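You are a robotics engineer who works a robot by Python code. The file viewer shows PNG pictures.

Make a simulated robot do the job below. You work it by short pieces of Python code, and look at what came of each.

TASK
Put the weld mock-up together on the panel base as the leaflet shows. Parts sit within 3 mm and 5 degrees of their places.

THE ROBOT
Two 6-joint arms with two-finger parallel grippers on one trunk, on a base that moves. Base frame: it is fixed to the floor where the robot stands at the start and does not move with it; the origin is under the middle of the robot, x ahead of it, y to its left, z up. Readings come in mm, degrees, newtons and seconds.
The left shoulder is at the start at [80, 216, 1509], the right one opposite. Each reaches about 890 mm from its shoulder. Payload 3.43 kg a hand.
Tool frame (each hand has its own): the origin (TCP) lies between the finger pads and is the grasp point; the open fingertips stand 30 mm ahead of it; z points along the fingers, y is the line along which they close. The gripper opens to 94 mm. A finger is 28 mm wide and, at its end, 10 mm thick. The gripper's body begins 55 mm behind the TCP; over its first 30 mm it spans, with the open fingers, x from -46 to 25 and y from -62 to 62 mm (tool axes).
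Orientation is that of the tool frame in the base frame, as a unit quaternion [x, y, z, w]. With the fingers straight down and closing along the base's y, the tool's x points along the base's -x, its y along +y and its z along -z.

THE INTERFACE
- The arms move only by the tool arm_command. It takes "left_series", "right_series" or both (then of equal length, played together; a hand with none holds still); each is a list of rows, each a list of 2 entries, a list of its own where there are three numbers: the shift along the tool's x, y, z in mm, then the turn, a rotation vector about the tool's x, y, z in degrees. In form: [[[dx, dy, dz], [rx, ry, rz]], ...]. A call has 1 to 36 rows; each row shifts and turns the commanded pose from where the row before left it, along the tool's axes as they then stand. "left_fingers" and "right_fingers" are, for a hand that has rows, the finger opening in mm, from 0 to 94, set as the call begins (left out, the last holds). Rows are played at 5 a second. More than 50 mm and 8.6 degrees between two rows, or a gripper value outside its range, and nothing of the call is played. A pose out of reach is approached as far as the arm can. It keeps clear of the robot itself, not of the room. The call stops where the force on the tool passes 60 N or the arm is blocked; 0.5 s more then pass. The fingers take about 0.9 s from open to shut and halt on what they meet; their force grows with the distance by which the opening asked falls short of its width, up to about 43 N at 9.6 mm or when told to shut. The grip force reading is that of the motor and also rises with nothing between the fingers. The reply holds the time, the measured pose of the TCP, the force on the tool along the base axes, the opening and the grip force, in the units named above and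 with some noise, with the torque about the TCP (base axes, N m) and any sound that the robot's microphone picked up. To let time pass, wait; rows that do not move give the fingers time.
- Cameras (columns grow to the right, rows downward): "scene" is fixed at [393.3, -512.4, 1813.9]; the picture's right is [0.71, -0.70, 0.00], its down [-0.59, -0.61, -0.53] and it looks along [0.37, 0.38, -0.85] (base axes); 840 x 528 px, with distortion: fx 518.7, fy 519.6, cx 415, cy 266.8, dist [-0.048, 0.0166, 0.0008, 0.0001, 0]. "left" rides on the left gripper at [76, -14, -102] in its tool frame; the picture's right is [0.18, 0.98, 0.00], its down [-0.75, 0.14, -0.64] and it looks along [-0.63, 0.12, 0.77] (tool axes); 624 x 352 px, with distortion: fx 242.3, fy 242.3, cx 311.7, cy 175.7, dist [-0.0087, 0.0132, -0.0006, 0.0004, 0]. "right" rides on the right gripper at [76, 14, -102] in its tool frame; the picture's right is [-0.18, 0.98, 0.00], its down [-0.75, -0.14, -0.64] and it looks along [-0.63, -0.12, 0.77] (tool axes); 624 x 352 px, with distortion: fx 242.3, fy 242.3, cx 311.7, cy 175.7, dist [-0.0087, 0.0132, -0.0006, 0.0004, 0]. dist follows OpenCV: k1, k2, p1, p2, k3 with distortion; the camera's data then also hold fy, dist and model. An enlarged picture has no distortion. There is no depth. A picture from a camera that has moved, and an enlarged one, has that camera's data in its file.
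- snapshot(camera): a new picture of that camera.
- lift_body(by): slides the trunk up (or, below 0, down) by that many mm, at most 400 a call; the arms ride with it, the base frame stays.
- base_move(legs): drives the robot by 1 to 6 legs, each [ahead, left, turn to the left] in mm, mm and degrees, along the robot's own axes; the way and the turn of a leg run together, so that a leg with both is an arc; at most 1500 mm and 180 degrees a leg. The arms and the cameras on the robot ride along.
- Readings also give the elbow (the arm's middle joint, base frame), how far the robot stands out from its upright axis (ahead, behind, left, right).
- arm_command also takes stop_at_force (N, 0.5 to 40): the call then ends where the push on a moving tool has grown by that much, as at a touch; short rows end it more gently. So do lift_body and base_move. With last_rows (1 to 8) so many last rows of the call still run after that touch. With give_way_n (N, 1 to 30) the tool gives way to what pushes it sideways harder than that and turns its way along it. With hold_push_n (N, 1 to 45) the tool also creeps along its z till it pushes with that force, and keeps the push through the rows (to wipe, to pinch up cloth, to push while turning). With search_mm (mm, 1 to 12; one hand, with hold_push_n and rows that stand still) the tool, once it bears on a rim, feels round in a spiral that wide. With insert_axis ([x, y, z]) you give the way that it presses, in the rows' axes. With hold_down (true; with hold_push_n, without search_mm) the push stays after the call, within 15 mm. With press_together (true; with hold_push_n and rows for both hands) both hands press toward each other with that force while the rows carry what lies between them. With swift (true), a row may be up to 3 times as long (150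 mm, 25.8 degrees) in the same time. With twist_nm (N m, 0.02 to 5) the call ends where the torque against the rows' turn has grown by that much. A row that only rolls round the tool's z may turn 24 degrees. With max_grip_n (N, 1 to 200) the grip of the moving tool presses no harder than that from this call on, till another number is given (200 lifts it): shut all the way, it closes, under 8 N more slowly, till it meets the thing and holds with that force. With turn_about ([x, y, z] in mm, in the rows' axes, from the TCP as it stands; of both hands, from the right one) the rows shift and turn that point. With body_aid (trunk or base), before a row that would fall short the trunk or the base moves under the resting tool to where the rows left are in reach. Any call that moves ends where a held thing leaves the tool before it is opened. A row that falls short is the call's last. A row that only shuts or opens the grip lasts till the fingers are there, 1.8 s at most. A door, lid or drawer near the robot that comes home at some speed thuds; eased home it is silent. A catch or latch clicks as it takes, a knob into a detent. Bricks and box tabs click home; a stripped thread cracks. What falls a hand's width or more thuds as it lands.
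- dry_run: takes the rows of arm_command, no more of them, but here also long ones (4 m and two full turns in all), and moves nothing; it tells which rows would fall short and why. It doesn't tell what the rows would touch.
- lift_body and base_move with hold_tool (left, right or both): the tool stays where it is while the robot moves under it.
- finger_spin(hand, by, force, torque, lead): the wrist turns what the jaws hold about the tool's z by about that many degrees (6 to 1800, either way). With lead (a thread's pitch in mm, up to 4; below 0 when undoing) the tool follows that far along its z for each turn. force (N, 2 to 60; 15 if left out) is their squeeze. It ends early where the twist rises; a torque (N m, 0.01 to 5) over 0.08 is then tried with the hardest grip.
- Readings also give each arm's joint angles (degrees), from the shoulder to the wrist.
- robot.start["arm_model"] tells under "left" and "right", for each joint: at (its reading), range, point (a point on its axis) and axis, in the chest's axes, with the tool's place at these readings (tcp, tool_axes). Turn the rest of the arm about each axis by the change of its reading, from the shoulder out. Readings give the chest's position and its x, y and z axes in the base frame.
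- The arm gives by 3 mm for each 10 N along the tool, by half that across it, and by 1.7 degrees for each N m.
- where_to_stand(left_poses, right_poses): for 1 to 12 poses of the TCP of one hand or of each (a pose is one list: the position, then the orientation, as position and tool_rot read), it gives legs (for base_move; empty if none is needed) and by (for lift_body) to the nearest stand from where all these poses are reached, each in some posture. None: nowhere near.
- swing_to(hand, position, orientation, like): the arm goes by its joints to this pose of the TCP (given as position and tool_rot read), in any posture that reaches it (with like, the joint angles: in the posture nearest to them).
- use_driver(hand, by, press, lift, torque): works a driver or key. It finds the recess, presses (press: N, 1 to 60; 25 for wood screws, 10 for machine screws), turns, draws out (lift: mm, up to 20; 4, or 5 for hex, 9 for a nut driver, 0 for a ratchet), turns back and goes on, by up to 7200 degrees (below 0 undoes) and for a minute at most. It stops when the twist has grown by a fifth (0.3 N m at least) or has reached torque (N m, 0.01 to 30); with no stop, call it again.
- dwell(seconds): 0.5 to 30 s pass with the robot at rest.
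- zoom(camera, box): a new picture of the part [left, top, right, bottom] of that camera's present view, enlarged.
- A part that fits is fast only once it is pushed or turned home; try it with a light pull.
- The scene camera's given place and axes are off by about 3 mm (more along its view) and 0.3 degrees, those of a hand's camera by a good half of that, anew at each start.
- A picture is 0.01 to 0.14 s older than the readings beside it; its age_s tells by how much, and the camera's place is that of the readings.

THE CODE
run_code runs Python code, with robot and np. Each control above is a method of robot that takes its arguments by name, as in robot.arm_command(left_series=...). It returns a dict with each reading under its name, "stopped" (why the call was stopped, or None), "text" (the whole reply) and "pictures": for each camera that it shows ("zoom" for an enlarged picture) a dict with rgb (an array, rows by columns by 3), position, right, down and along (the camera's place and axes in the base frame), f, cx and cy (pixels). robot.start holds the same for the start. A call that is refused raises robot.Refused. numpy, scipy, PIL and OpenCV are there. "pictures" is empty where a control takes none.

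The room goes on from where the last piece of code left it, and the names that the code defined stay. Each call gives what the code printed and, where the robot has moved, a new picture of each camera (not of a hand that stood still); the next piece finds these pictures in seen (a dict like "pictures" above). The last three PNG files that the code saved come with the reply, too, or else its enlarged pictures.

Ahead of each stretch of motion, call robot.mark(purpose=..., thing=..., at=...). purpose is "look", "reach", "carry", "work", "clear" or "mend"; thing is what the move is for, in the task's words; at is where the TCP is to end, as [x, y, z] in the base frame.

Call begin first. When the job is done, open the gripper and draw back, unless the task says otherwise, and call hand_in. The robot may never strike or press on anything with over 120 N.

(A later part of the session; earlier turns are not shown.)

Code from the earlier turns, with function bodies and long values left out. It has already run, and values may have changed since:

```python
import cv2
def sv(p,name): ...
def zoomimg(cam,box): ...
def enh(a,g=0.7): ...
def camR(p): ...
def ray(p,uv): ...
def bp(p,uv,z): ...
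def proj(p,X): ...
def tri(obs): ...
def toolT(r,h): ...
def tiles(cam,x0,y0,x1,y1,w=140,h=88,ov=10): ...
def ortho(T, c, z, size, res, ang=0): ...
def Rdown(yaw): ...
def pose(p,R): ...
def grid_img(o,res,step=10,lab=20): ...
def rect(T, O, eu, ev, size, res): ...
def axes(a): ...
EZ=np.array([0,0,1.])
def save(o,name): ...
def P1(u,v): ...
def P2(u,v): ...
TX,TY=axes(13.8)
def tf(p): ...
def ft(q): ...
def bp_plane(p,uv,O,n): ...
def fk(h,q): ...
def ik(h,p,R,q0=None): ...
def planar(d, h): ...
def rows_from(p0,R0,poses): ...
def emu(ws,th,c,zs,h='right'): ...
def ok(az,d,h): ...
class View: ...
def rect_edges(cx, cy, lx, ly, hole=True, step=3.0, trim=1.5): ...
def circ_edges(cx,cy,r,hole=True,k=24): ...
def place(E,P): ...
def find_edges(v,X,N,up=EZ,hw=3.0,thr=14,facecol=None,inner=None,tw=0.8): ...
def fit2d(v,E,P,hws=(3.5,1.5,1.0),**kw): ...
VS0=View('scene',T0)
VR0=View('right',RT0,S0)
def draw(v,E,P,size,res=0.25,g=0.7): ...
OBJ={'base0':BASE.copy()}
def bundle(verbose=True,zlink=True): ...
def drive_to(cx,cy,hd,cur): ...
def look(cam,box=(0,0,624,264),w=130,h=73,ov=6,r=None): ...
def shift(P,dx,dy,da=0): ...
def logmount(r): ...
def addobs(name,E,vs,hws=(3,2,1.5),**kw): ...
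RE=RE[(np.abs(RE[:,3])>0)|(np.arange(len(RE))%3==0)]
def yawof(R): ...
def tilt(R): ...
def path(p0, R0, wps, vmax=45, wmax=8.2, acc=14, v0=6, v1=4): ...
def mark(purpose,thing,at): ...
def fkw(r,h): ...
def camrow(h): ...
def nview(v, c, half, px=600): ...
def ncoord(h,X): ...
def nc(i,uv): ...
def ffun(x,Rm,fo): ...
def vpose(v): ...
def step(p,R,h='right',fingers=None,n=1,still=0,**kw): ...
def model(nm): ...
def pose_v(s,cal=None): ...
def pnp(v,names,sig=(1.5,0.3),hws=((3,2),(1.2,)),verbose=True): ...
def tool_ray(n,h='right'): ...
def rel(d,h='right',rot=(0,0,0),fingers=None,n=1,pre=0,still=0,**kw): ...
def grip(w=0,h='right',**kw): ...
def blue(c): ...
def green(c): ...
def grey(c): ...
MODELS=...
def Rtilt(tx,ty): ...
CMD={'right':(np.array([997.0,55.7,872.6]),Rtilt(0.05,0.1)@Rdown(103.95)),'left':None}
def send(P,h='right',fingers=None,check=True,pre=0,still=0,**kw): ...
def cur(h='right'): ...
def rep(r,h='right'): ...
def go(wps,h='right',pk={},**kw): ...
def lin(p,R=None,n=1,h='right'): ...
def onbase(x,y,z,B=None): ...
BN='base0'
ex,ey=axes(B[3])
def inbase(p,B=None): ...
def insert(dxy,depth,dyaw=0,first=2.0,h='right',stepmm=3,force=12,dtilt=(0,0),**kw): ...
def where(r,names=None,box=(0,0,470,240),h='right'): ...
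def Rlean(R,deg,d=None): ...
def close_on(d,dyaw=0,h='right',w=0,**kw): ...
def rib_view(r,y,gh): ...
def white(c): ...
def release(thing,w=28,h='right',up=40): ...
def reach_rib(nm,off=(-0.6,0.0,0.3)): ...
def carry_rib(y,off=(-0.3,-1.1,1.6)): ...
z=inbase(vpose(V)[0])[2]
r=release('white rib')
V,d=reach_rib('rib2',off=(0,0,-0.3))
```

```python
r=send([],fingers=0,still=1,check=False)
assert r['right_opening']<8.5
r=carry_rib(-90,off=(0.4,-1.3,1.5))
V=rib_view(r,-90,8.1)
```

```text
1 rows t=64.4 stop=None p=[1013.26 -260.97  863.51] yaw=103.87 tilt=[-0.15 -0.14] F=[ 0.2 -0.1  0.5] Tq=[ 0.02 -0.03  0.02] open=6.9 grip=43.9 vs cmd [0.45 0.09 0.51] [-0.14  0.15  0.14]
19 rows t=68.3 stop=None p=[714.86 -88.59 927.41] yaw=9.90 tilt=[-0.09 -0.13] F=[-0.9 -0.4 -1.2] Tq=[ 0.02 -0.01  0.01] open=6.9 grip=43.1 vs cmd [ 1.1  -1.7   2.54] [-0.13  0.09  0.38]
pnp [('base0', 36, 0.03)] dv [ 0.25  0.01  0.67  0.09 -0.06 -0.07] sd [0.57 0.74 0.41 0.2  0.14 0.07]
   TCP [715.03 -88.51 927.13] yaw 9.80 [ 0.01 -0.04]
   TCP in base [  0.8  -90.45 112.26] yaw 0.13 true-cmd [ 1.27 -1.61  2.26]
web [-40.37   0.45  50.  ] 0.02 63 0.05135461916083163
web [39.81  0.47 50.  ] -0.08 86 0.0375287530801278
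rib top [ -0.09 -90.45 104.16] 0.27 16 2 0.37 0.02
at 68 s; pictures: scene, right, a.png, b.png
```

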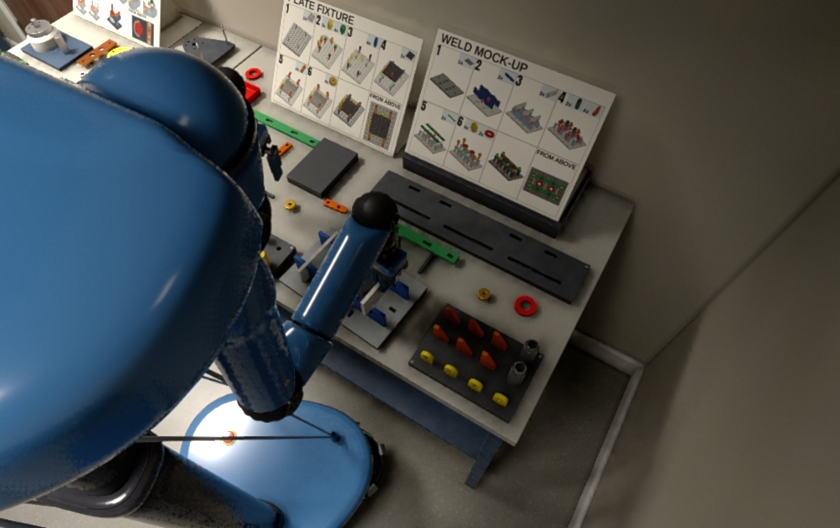

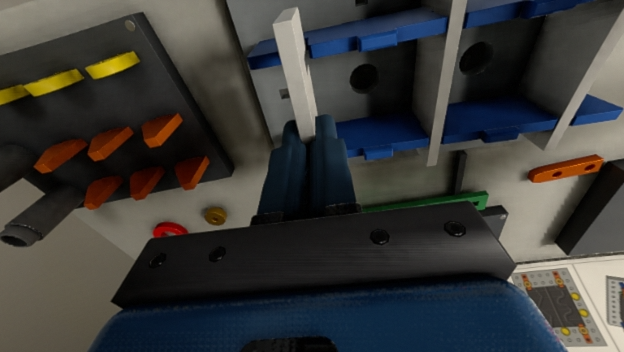

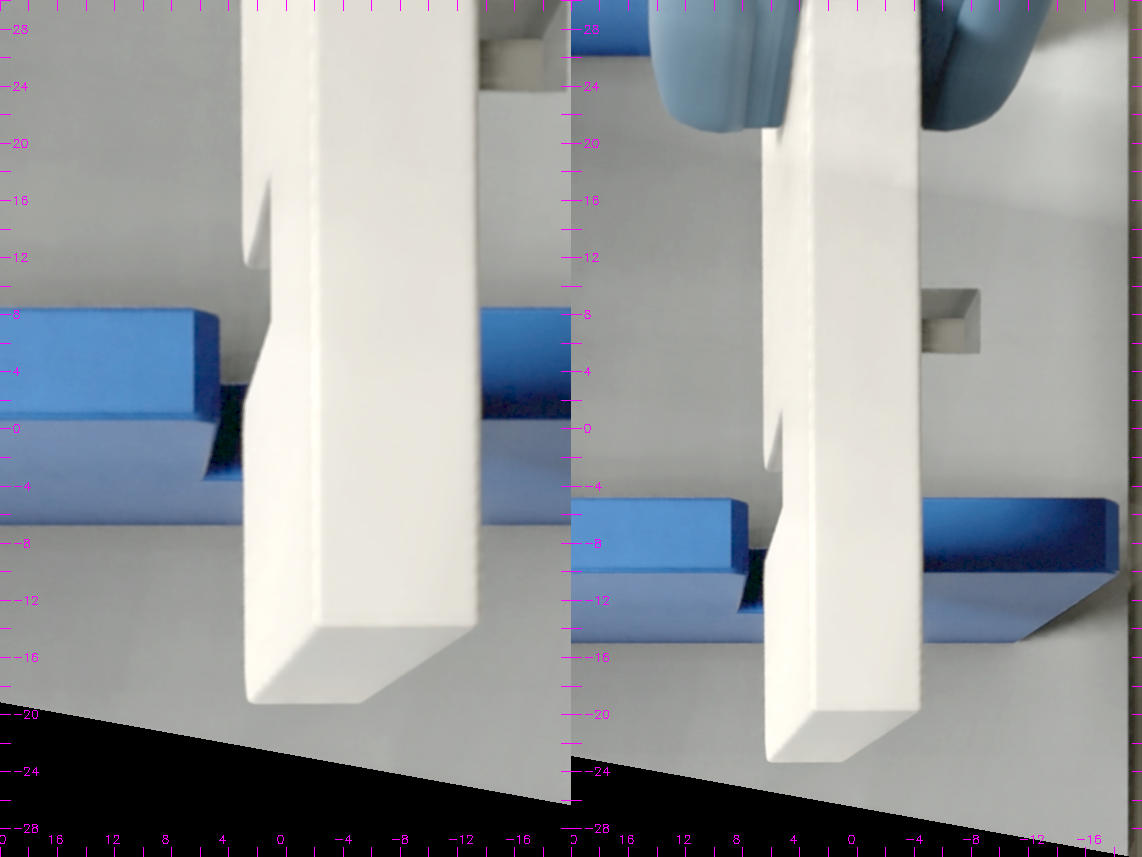

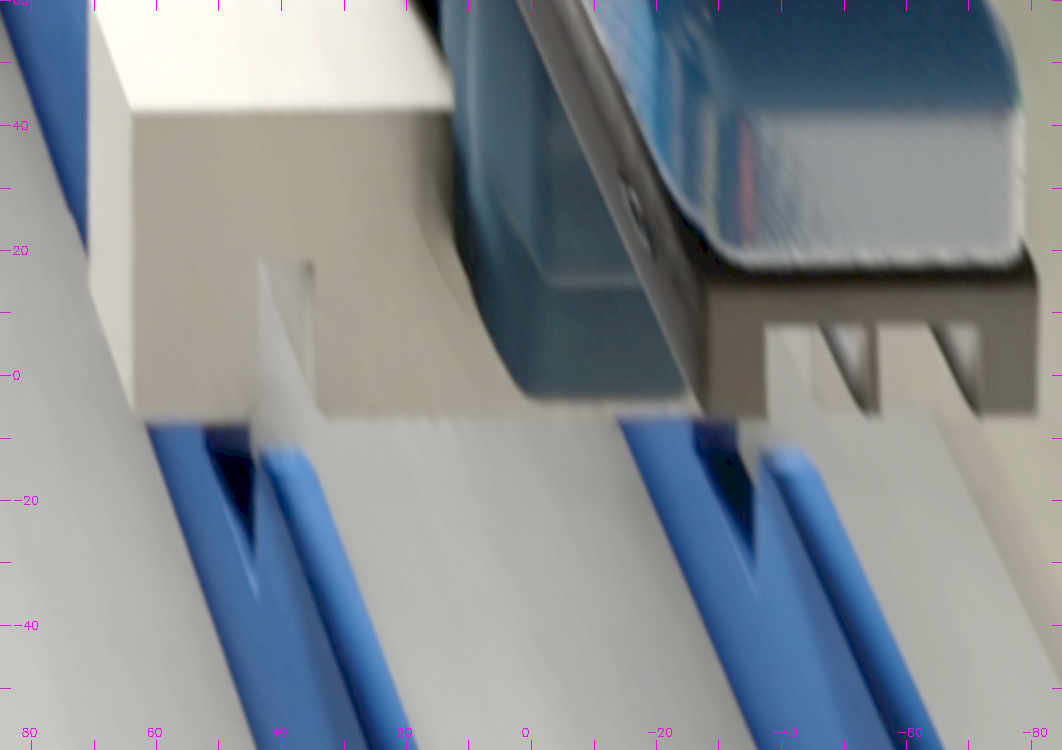

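```python
VA=look('right',box=(0,0,624,260),r=r); VA.dv=V.dv
r=insert((-0.55,0.8),54.1+0.9,dyaw=-0.2,first=1.2,stepmm=5)
V=where(r,[BN],box=(0,0,624,260)); VB=V
for i,x in enumerate((-40,40)): OBJ['web%d'%i]=np.r_[onbase(x,0.4,50),OBJ[BN][3]]
pnp(VA,[BN,'web0','web1','strip1']); pnp(VB,[BN,'web0','web1']); pnp(VR0,[BN,'strip1'])
r2x,r2y=axes(13.85)
C2=np.array([770,-308,816.])
a=grid_img(enh(VS0.rect(C2,-r2y,r2x,(260,200),0.2)),0.2); save(a,'a.png')
b=grid_img(enh(VA.rect(C2,-r2y,r2x,(260,200),0.2),0.5),0.2); save(b,'b.png')
```

```text
14 rows t=71.3 stop=None p=[714.76 -88.51 872.79] yaw=9.40 tilt=[-0.04 -0.14] F=[-0.3 -1.   6.8] Tq=[-0.02  0.1  -0.02] open=6.9 grip=43.2 vs cmd [ 1.67 -2.31  2.91] [-0.14  0.04  0.09]
pnp [('base0', 33, 0.024)] dv [ 0.16 -0.34 -0.57 -0.09 -0.14  0.06] sd [0.44 0.58 0.37 0.15 0.11 0.18]
   TCP [714.54 -87.74 873.37] yaw 9.42 [-0.06 -0.08]
   in base [  0.45 -89.62  58.49] yaw -0.25
pnp [('base0', 38, 0.1), ('web0', 64, 0.085), ('web1', 89, 0.05), ('strip1', 22, 0.029)] dv [ 0.38  0.79  1.   -0.08 -0.06 -0.02] sd [0.15 0.09 0.13 0.02 0.04 0.02]
   TCP [715.54 -88.38 927.15] yaw 9.85 [-0.16 -0.08]
pnp [('base0', 31, 0.055), ('web0', 77, 0.071), ('web1', 66, 0.192)] dv [ 0.15 -0.62 -0.09 -0.04 -0.2   0.01] sd [0.14 0.13 0.11 0.05 0.05 0.02]
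   TCP [714.73 -87.61 872.89] yaw 9.42 [-0.  0.]
pnp [('base0', 205, 0.035), ('strip1', 78, 0.037)] dv [-0.31 -0.82  0.78  0.   -0.07  0.09] sd [0.18 0.21 0.25 0.02 0.02 0.01]
   TCP [ 496.49 -400.9  1075.84] yaw -0.14 [ 0.16 -0.05]
at 71 s; pictures: scene, right, a.png, b.png
```

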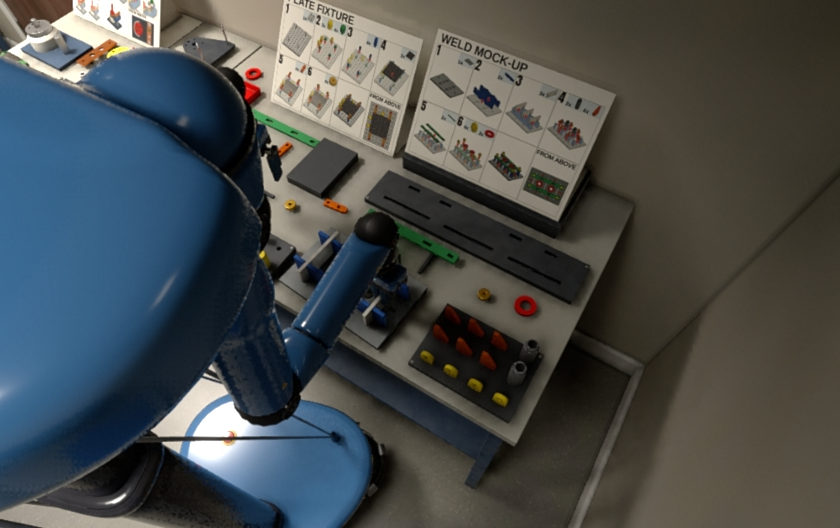

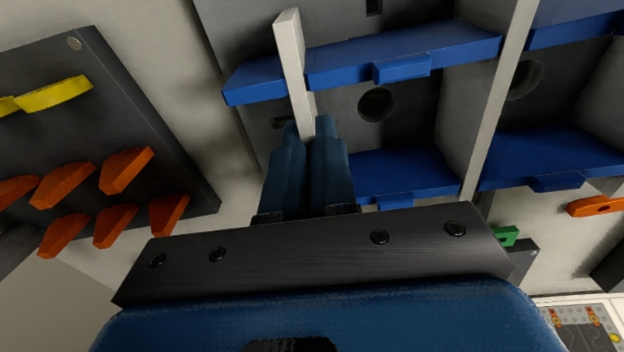

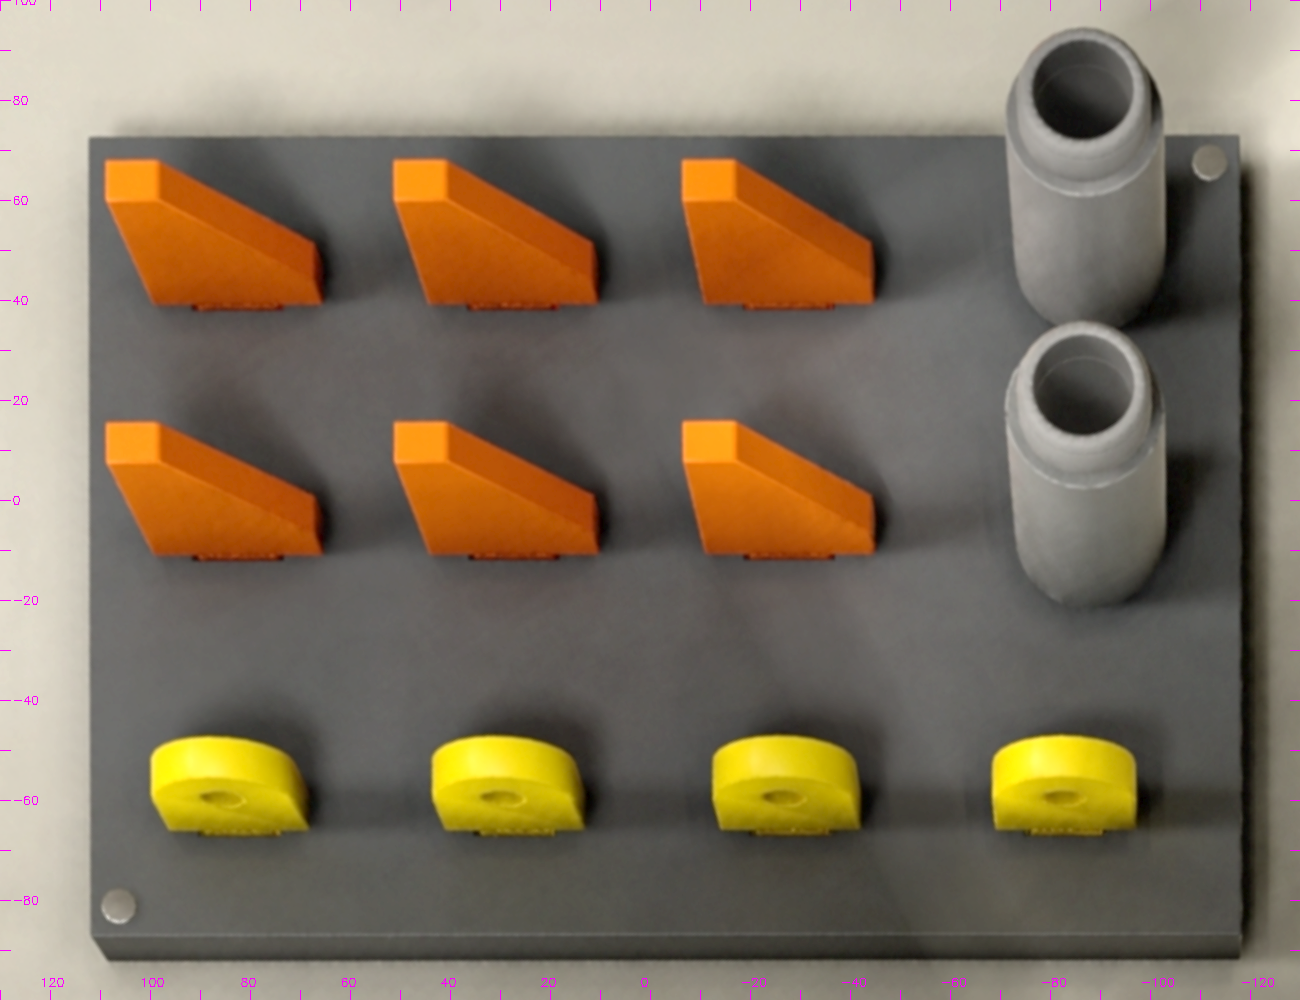

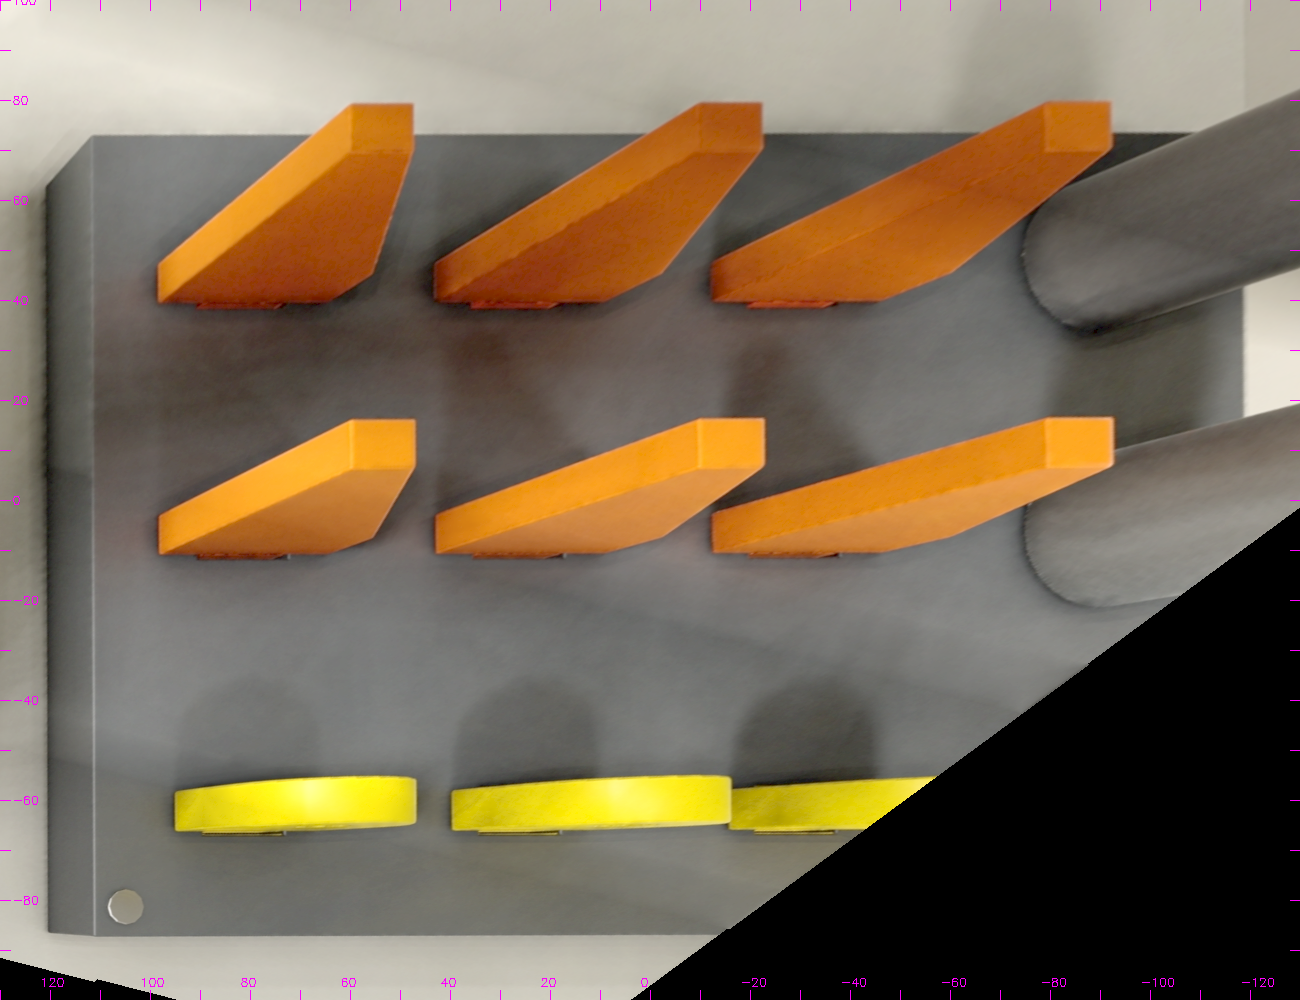

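```python
r2x,r2y=axes(13.87)
def onrack(x,y,z): return np.array([770,-308,816.7])+r2x*x+r2y*y+EZ*z
def inrack(p): d=np.array(p)-[770,-308,816.7]; return np.array([d@r2x,d@r2y,d[2]])
VS1=look('scene',box=(410,290,560,420),w=110,h=70); VS1.dv=VS0.dv
ims=[]
for v,x,z in ((VS1,-6,69),(VS1,49,69),(VA,49,69)):
    ims.append(grid_img(enh(v.rect(onrack(x,-88,z),-r2y,r2x,(40,40),0.08),0.5),0.08,step=2,lab=4))
im2=[]
for v,x,z in ((VS1,43.2,44),(VA,43.2,44),(VB,43.2,44)):
    im2.append(grid_img(enh(v.rect(onrack(x,82.4+12,z),-r2y,r2x,(40,40),0.08),0.5),0.08,step=2,lab=4))
save(np.vstack([np.hstack(ims),np.hstack(im2)]),'a.png')
```

```text
at 71 s; pictures: a.png
```

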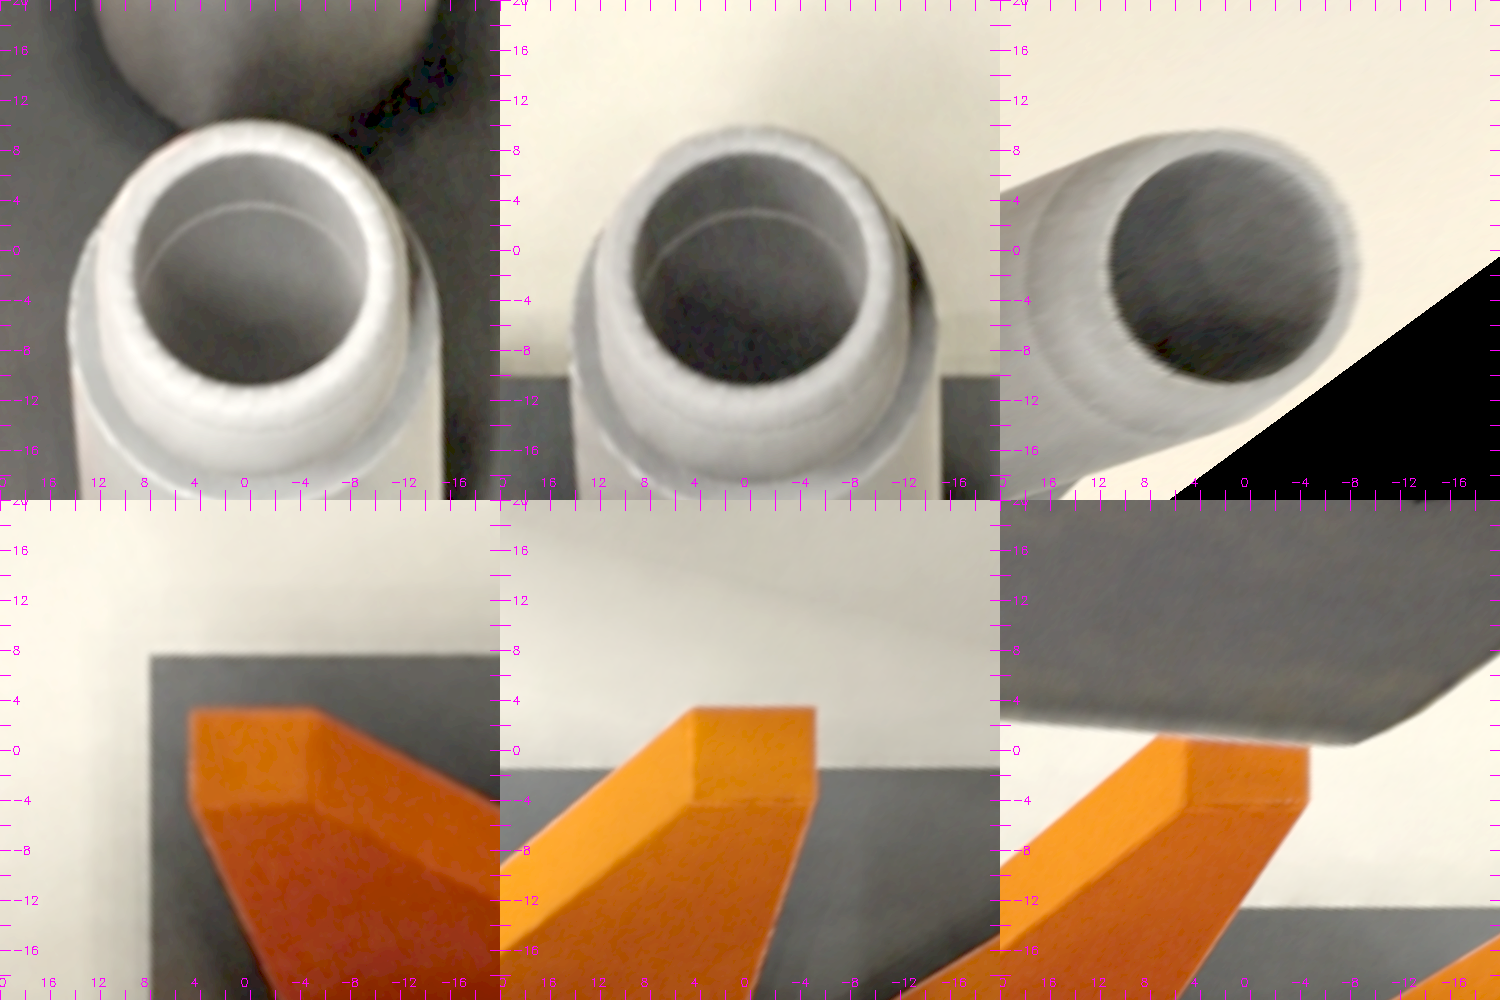

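```python
PIPE=[onrack(-7.1,-88,68.2),onrack(47.9,-88,68.2)]
GUS=[onrack(x,y,0) for x in (42.7,-7.3) for y in (82.1,27.1,-27.9)]
GE=np.array(rect_edges(0,12,7.8,10,hole=False,step=2,trim=1.5))
def orange(c): return c[0]>1.25*c[1] and c[0]>2.2*c[2] and c[0]>25
MODELS['gus']=(GE,dict(facecol=orange,thr=5,inner=1.8))
for i,g in enumerate(GUS): OBJ['gus%d'%i]=np.r_[g+EZ*44,13.87]
RKE=np.array(rect_edges(0,0,160,230,hole=False,step=6,trim=4))
MODELS['rack']=(RKE,dict(thr=7,inner=2.5))
o=fit2d(VS1,RKE,np.r_[onrack(-7.3,-3.2,0),13.87],hws=(2,1.2),thr=7,inner=2.5); print(o['P'],inrack(o['P'][:3]),o['n'],o['bias'],o['mad']); OBJ['rack2']=o['P'].copy()
PE=np.array(circ_edges(0,0,9.4,k=36))
def reach_pipe(i,first=False):
    p0,R0=CMD['right']; g=PIPE[i]+[0,0,-6.2]-np.array([0.3,-0.5,1.5]); Rg=Rdown(11.0)
    mark('reach','grey pipe',g)
    r=go([(p0+[0,0,22],R0,0),(np.r_[p0[:2],937],R0,25),(np.r_[g[:2],935],Rg,25),(g,Rg,0)],still=1,fingers=46)
    V=look('right',box=(100,0,624,240),r=r); pnp(V,['rack2']+['gus%d'%k for k in range(6)]); p,R=vpose(V)
    print('true-cmd',p-CMD['right'][0],'pipe-TCP',tf(PIPE[i]-p))
    o=fit2d(V,PE,np.r_[PIPE[i],0],hws=(2,1.2),thr=6,inner=1.0)
    if o: print('fit',tf(o['P'][:3]-p),o['n'],o['bias'],o['mad'])
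    save(grid_img(enh(V.rect(PIPE[i],-r2y,r2x,(80,80),0.1),0.5),0.1,step=2,lab=4),'a.png'); return V
r=release('white rib',w=46)
V=reach_pipe(0)
```

```text
[ 763.59 -312.69  816.7    13.96] [-7.35 -3.02  0.  ] 123 0.0028050058485791472 0.049724602025360914
1 rows t=73.2 stop=None p=[715.03 -88.45 872.52] yaw=9.40 tilt=[-0.05 -0.13] F=[ 0.6 -0.3  0.4] Tq=[ 0.    0.02 -0.01] open=46.0 grip=0.1 vs cmd [ 1.95 -2.26  2.65] [-0.13  0.05  0.08]
15 rows t=76.3 stop=None p=[ 785.43 -395.07  878.64] yaw=11.00 tilt=[-0.18  0.19] F=[ 0.6  0.  -0.9] Tq=[0.   0.03 0.01] open=46.0 grip=0.0 vs cmd [ 1.53 -0.43  1.44] [0.19 0.18 0.  ]
pnp [('rack2', 44, 0.013), ('gus1', 14, 0.139), ('gus2', 14, 0.138), ('gus4', 14, 0.146), ('gus5', 14, 0.065)] dv [-1.42  0.39 -0.09  0.01  0.03 -0.02] sd [0.18 0.15 0.15 0.05 0.05 0.03]
   TCP [ 785.94 -395.93  878.91] yaw 10.95 [-0.1   0.17]
true-cmd [ 2.04 -1.29  1.71] pipe-TCP [-1.5   1.19  5.99]
fit [-2.06  1.3   5.99] 36 -0.010127631035788757 0.11748980553223815
at 76 s; pictures: scene, right, a.png
```

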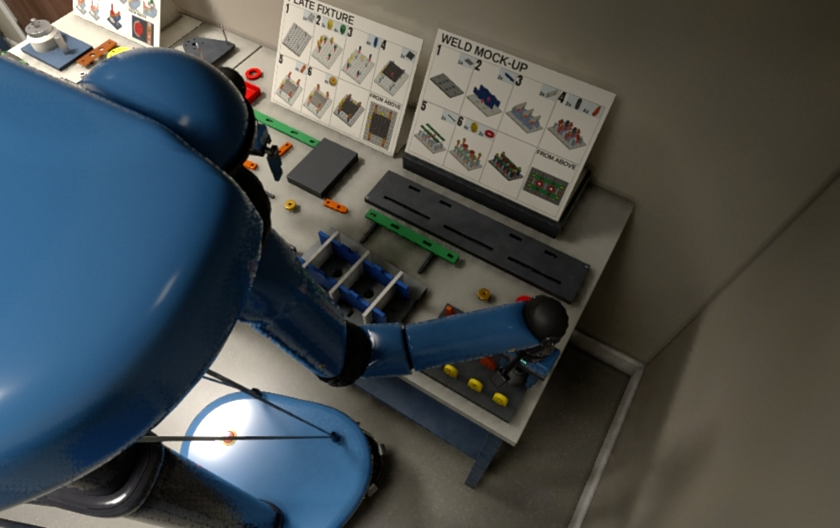

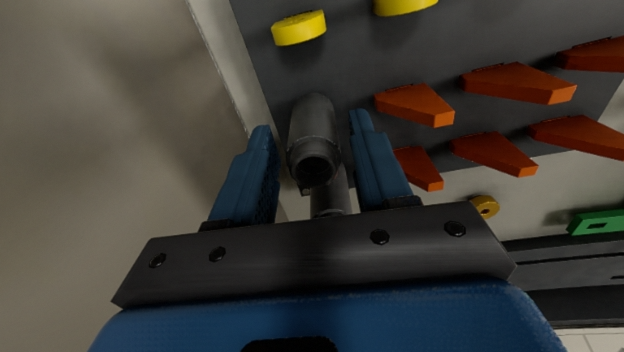

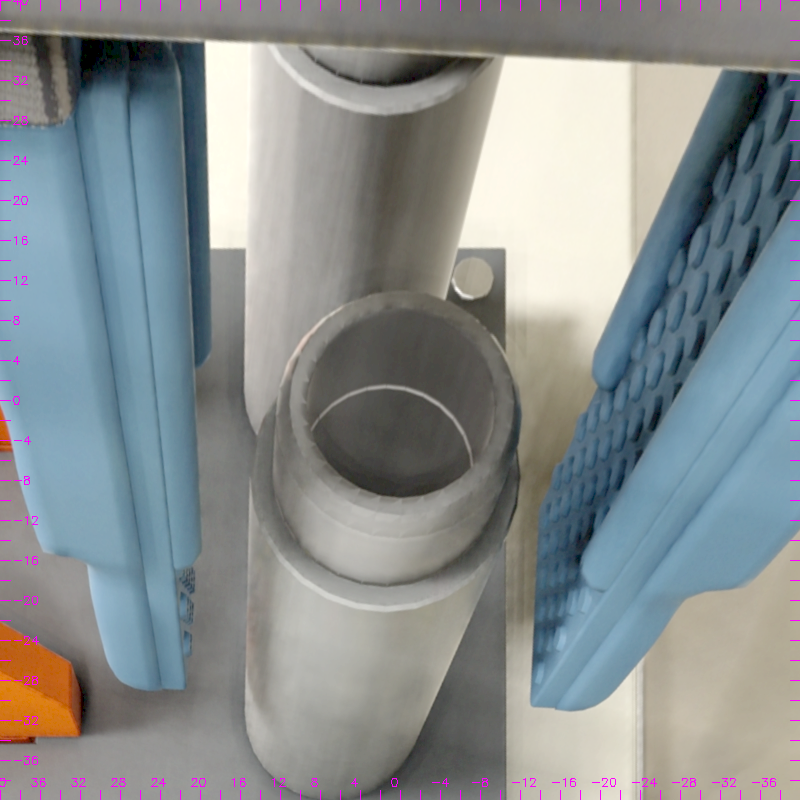

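```python
r=close_on(TX*-1.4+TY*1.0)
assert 27<r['right_opening']<31
def carry_pipe(y,off):
    p0,R0=CMD['right']; Rt=Rdown(OBJ[BN][3]-0.1); tg=onbase(0,y,62+10+4)-np.array(off)
    mark('carry','grey pipe',onbase(0,y,62))
    return go([(p0+[0,0,14],R0,0),(np.r_[p0[:2],951],R0,30),(np.r_[tg[:2],951],Rt,18),(tg,Rt,0)],still=2)
r=carry_pipe(45,(-0.3,-0.8,2.0))
def pipe_view(r,y,gh=-6.0):
    V=look('right',box=(60,0,624,240),r=r); pnp(V,[BN,'web0','web1']); p,R=vpose(V)
    print('   TCP in base',inbase(p),'true-cmd',p-CMD['right'][0])
    zt=inbase(p)[2]-gh
    o=fit2d(V,PE,np.r_[p+R[:,2]*gh,0],hws=(2,1.2),thr=6,inner=1.0)
    if o: print('pipe top',inbase(o['P'][:3]),o['n'],o['bias'],o['mad'])
    ims=[]
    for z,rr in ((0,12.8),(zt-68.2,15),(zt,9.4)):
        a=enh(V.rect(onbase(0,y,z),-ey,ex,(48,48),0.09),0.45).copy(); c=a.shape[0]/2
        for t in np.arange(0,360,10): cv2.circle(a,(int(round(c+rr/0.09*np.cos(np.radians(t)))),int(round(c+rr/0.09*np.sin(np.radians(t))))),1,(255,0,0),-1)
        ims.append(grid_img(a,0.09,step=2,lab=4))
    save(np.hstack(ims),'a.png'); return V
V=pipe_view(r,45)
```

```text
6 rows t=77.5 stop=None p=[ 785.12 -395.21  877.29] yaw=10.95 tilt=[-0.15  0.1 ] F=[-0.4  0.3  1. ] Tq=[ 0.   -0.03 -0.02] open=28.9 grip=43.3 vs cmd [ 2.82 -1.21  0.09] [ 0.1   0.15 -0.05]
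20 rows t=81.6 stop=None p=[691.31  44.63 891.01] yaw=9.97 tilt=[-0.1  -0.12] F=[ 0.8  0.  -0.1] Tq=[ 0.   -0.05  0.02] open=28.9 grip=42.7 vs cmd [-0.48 -1.06  2.13] [-0.12  0.1   0.4 ]
pnp [('base0', 41, 0.053), ('web0', 93, 0.058), ('web1', 78, 0.035)] dv [-0.08  1.28  0.58 -0.18 -0.01  0.13] sd [0.15 0.12 0.07 0.04 0.04 0.01]
   TCP [691.94  44.87 890.83] yaw 9.94 [-0.28 -0.2 ]
   TCP in base [ 0.44 44.91 75.95] true-cmd [ 0.15 -0.82  1.95]
pipe top [ 0.06 44.87 81.95] 26 -0.004267872628352306 0.035148025155844795
at 82 s; pictures: scene, right, a.png
```

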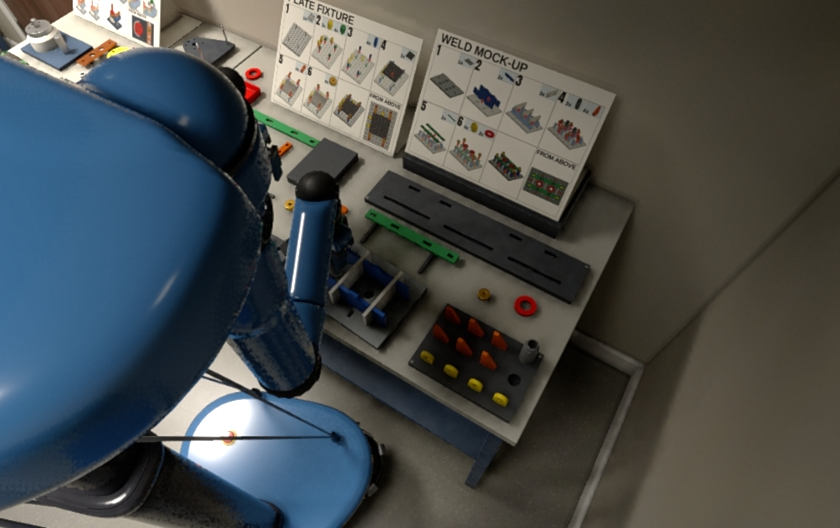

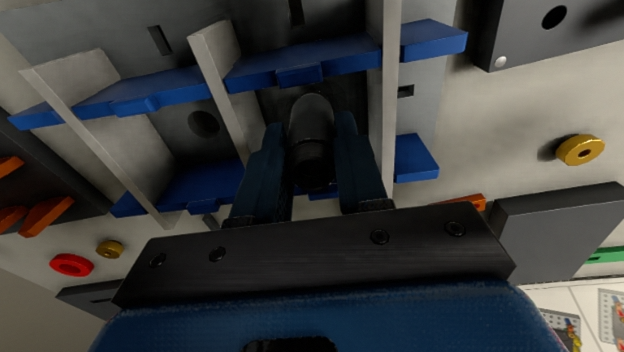

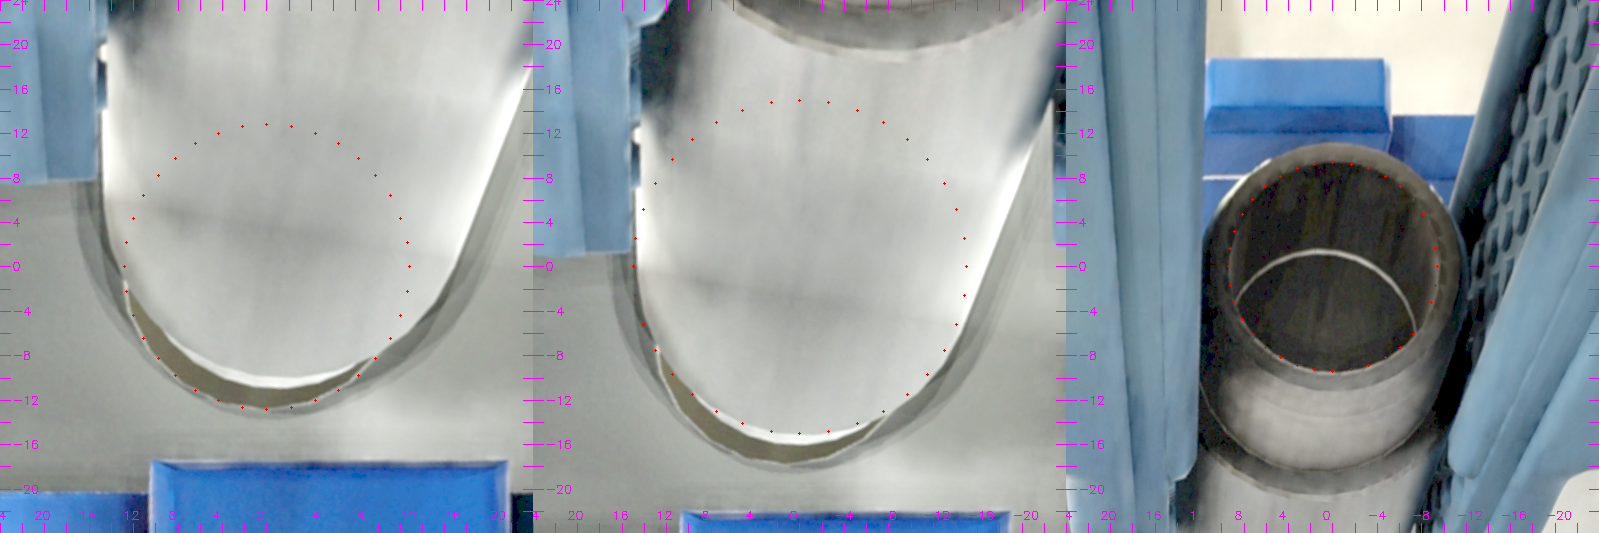

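```python
r=insert((0,0.15),13.75+0.9,first=2.5,stepmm=3.5)
V=where(r,[BN,'web0','web1']); z=inbase(vpose(V)[0])[2]
assert z<63.0 and not r['stopped']
r=release('grey pipe',w=44)
def reach_pipe(i,off=(1.5,-1.0,1.6)):
    p0,R0=CMD['right']; g=PIPE[i]+[0,0,-6.2]-np.array(off); Rg=Rdown(11.0)
    mark('reach','grey pipe',g)
    r=go([(p0+[0,0,30],R0,0),(np.r_[p0[:2],936],R0,22),(np.r_[g[:2],935],Rg,22),(g,Rg,0)],still=1,fingers=44)
    V=look('right',box=(100,0,624,240),r=r); pnp(V,['rack2']+['gus%d'%k for k in range(6)]); p,R=vpose(V)
    print('true-cmd',p-CMD['right'][0],'pipe-TCP',tf(PIPE[i]-p))
    o=fit2d(V,PE,np.r_[PIPE[i],0],hws=(2,1.2),thr=6,inner=1.0)
    if o: print('fit',tf(o['P'][:3]-p),o['n'],o['bias'],o['mad'])
    save(grid_img(enh(V.rect(PIPE[i],-r2y,r2x,(80,80),0.14),0.5),0.14,step=2,lab=8),'a.png'); return V
V=reach_pipe(1)
```

```text
7 rows t=83.2 stop=None p=[691.11  44.71 876.83] yaw=9.46 tilt=[0.01 0.14] F=[1.8 1.5 4. ] Tq=[ 0.05 -0.04 -0.02] open=28.9 grip=43.1 vs cmd [-0.65 -1.13  2.61] [ 0.14 -0.01 -0.11]
pnp [('base0', 39, 0.129), ('web0', 101, 0.038), ('web1', 83, 0.1)] dv [ 0.14  1.03  1.08  0.07  0.11 -0.01] sd [0.12 0.11 0.07 0.04 0.03 0.01]
   TCP [692.22  44.59 876.39] yaw 9.43 [0.09 0.08]
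   in base [ 0.67 44.58 61.52] yaw -0.24
1 rows t=84.4 stop=None p=[691.24  44.7  876.43] yaw=9.45 tilt=[-0.08  0.08] F=[-0.2  0.6  0.6] Tq=[ 0.01 -0.01 -0.02] open=43.9 grip=0.1 vs cmd [-0.52 -1.14  2.21] [ 0.08  0.08 -0.12]
18 rows t=88.2 stop=None p=[ 837.2  -381.91  876.51] yaw=11.15 tilt=[-0.19  0.01] F=[-0.4  0.4  0.5] Tq=[ 0.02 -0.03 -0.03] open=43.9 grip=0.1 vs cmd [ 1.1  -0.95 -0.59] [0.01 0.19 0.15]
pnp [('rack2', 42, 0.009), ('gus1', 14, 0.026), ('gus2', 14, 0.061)] dv [-0.82  0.31  0.32  0.03  0.06 -0.02] sd [0.38 0.24 0.21 0.1  0.12 0.04]
   TCP [ 837.51 -382.66  876.72] yaw 11.00 [-0.12  0.  ]
true-cmd [ 1.41 -1.7  -0.38] pipe-TCP [0.26 0.66 8.18]
fit [0.22 0.77 8.18] 26 -0.0073855902779870536 0.09591653459654179
at 88 s; pictures: scene, right, a.png
```

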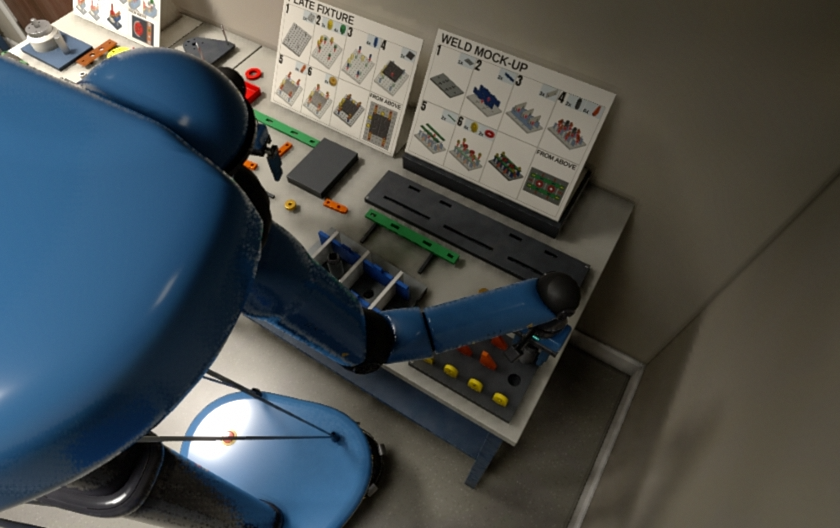

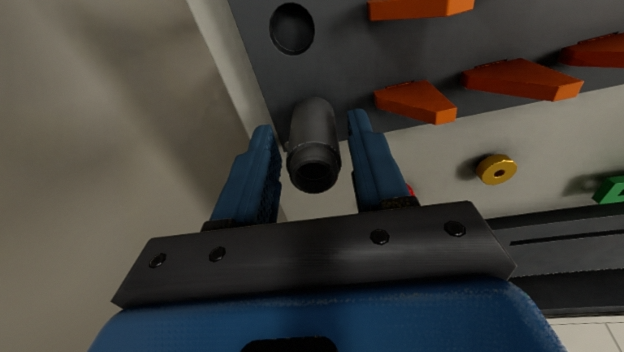

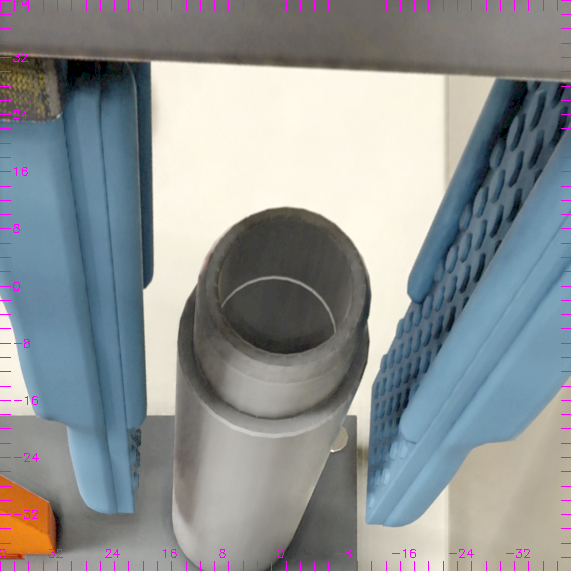

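```python
r=close_on(TY*0.5+EZ*1.2)
assert 27<r['right_opening']<31
r=carry_pipe(-45,(0.6,-1.1,2.4))
V=pipe_view(r,-45,gh=-7.0)
```

```text
6 rows t=89.4 stop=None p=[ 836.93 -382.42  878.54] yaw=11.10 tilt=[-0.2  -0.09] F=[-0.7 -0.2  1.4] Tq=[0.02 0.04 0.  ] open=28.7 grip=42.7 vs cmd [ 0.95 -1.95  0.24] [-0.09  0.2   0.1 ]
18 rows t=93.2 stop=None p=[706.15 -44.33 889.09] yaw=9.47 tilt=[-0.25  0.05] F=[ 0.9 -0.1  0.3] Tq=[0.   0.01 0.  ] open=28.7 grip=43.1 vs cmd [ 0.14 -1.6   0.61] [ 0.05  0.25 -0.1 ]
pnp [('base0', 25, 0.069), ('web0', 95, 0.065), ('web1', 79, 0.093)] dv [-0.3   0.1  -1.48  0.2  -0.02  0.05] sd [0.13 0.13 0.07 0.05 0.04 0.01]
   TCP [705.88 -44.41 889.66] yaw 9.48 [-0.06  0.1 ]
   TCP in base [ -0.81 -45.45  74.78] true-cmd [-0.12 -1.68  1.18]
pipe top [ -1.19 -45.27  81.78] 27 -0.021571819556061234 0.019374822557428947
at 93 s; pictures: scene, right, a.png
```

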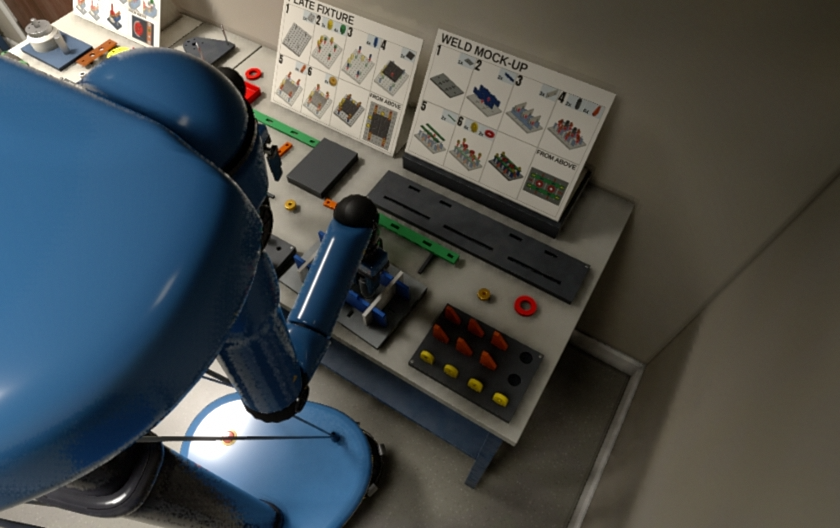

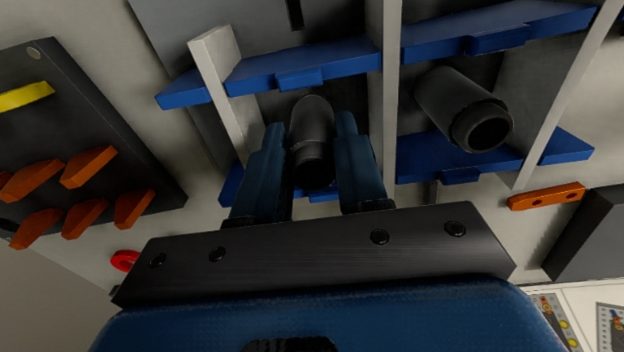

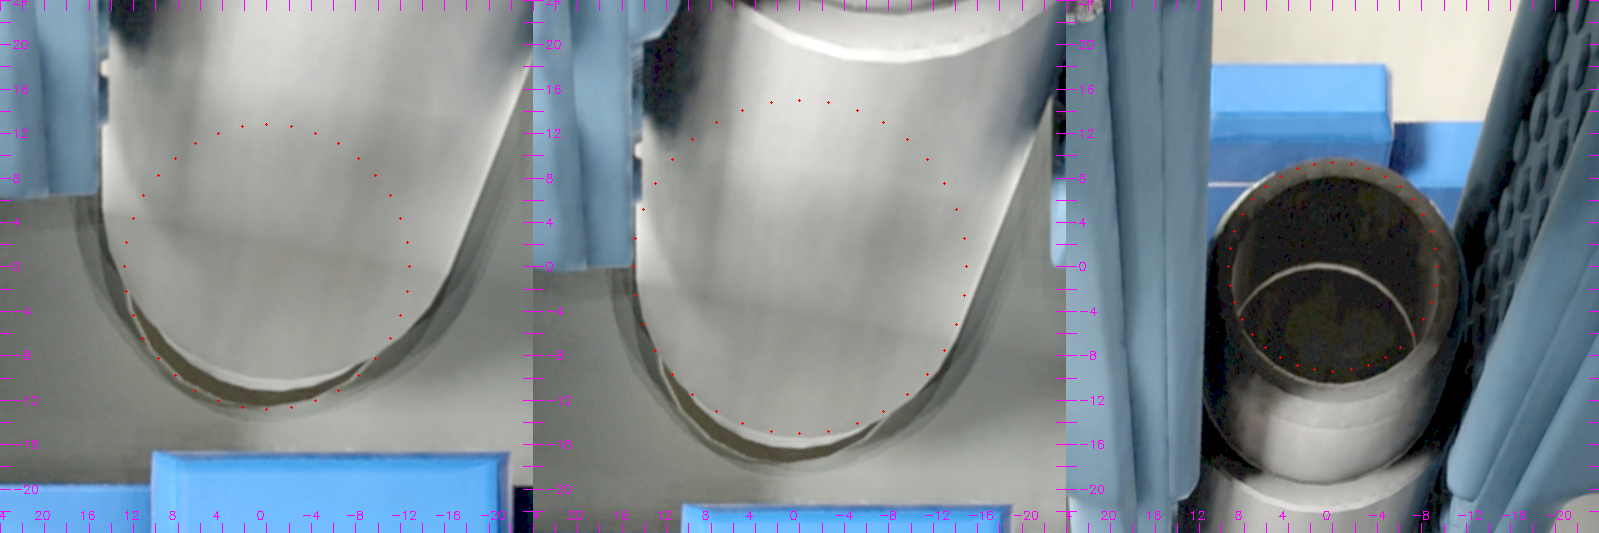

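```python
r=insert((0.75,0.3),13.6+1.0,first=2.2,stepmm=3.5)
V=where(r,[BN,'web0','web1']); z=inbase(vpose(V)[0])[2]
assert z<62.2 and not r['stopped']
r=release('grey pipe',w=44)
LEFTG=list(range(6))
def reach_gus(i,off=(1.0,-1.0,1.0),ztop=925,up=30,via=[]):
    p0,R0=CMD['right']; g=GUS[i]+[0,0,51.2]-np.array(off); Rg=Rdown(13.87+90-0.1)
    mark('reach','orange gusset',g)
    r=go([(p0+[0,0,up],R0,0),(np.r_[p0[:2],ztop],R0,20)]+via+[(np.r_[g[:2],915],Rg,20),(g,Rg,0)],still=1,fingers=26)
    V=look('right',box=(0,0,624,240),r=r); pnp(V,['rack2']+['gus%d'%k for k in LEFTG]); p,R=vpose(V)
    print('true-cmd',p-CMD['right'][0],'gus-TCP',tf(GUS[i]+EZ*51.2-p),'yaw',round(103.87-yawof(R),2))
    E,kw=model('gus'); o=fit2d(V,E,OBJ['gus%d'%i],hws=(2,1.2),**kw)
    if o: print('fit',tf(o['P'][:3]-p),o['n'],o['bias'],o['mad'])
    save(draw(V,GE,OBJ['gus%d'%i],(90,50),0.12,0.5),'a.png'); return V,GUS[i]+EZ*51.2-p
V,d=reach_gus(0,ztop=930)
```

```text
7 rows t=94.8 stop=None p=[706.14 -44.3  877.19] yaw=9.48 tilt=[-0.34  0.16] F=[-1.7  0.9  4.5] Tq=[ 0.01  0.08 -0.02] open=28.7 grip=42.5 vs cmd [-0.55 -1.99  3.32] [ 0.16  0.34 -0.08]
pnp [('base0', 22, 0.159), ('web0', 76, 0.058), ('web1', 44, 0.281)] dv [ 0.14 -0.59  0.83  0.26  0.05  0.09] sd [0.18 0.16 0.07 0.06 0.06 0.02]
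   TCP [706.82 -43.69 876.93] yaw 9.49 [-0.07  0.15]
   in base [  0.23 -44.9   62.05] yaw -0.18
1 rows t=96.5 stop=None p=[706.28 -44.22 876.88] yaw=9.47 tilt=[-0.31  0.08] F=[-0.5  0.2 -0.4] Tq=[-0.01  0.    0.  ] open=44.0 grip=0.0 vs cmd [-0.41 -1.91  3.  ] [ 0.08  0.31 -0.09]
19 rows t=100.5 stop=None p=[ 790.68 -218.81  866.08] yaw=103.74 tilt=[-0.05  0.09] F=[ 0.9  0.4 -0.1] Tq=[-0.02 -0.01  0.03] open=26.1 grip=0.0 vs cmd [-0.09 -1.75 -0.82] [ 0.09  0.05 -0.03]
pnp [('rack2', 40, 0.016), ('gus0', 14, 0.286), ('gus1', 14, 0.067), ('gus3', 14, 0.211), ('gus4', 14, 0.151)] dv [-0.39  0.32  1.17  0.04 -0.03  0.03] sd [0.14 0.18 0.17 0.07 0.06 0.04]
   TCP [ 790.42 -217.64  865.92] yaw 103.72 [-0.1   0.05]
true-cmd [-0.36 -0.58 -0.98] gus-TCP [ 1.22 -0.73  1.98] yaw 0.15
fit [ 1.1  -0.25 -5.22] 13 0.4095613820526844 0.03198491418753718
at 100 s; pictures: scene, right, a.png
```

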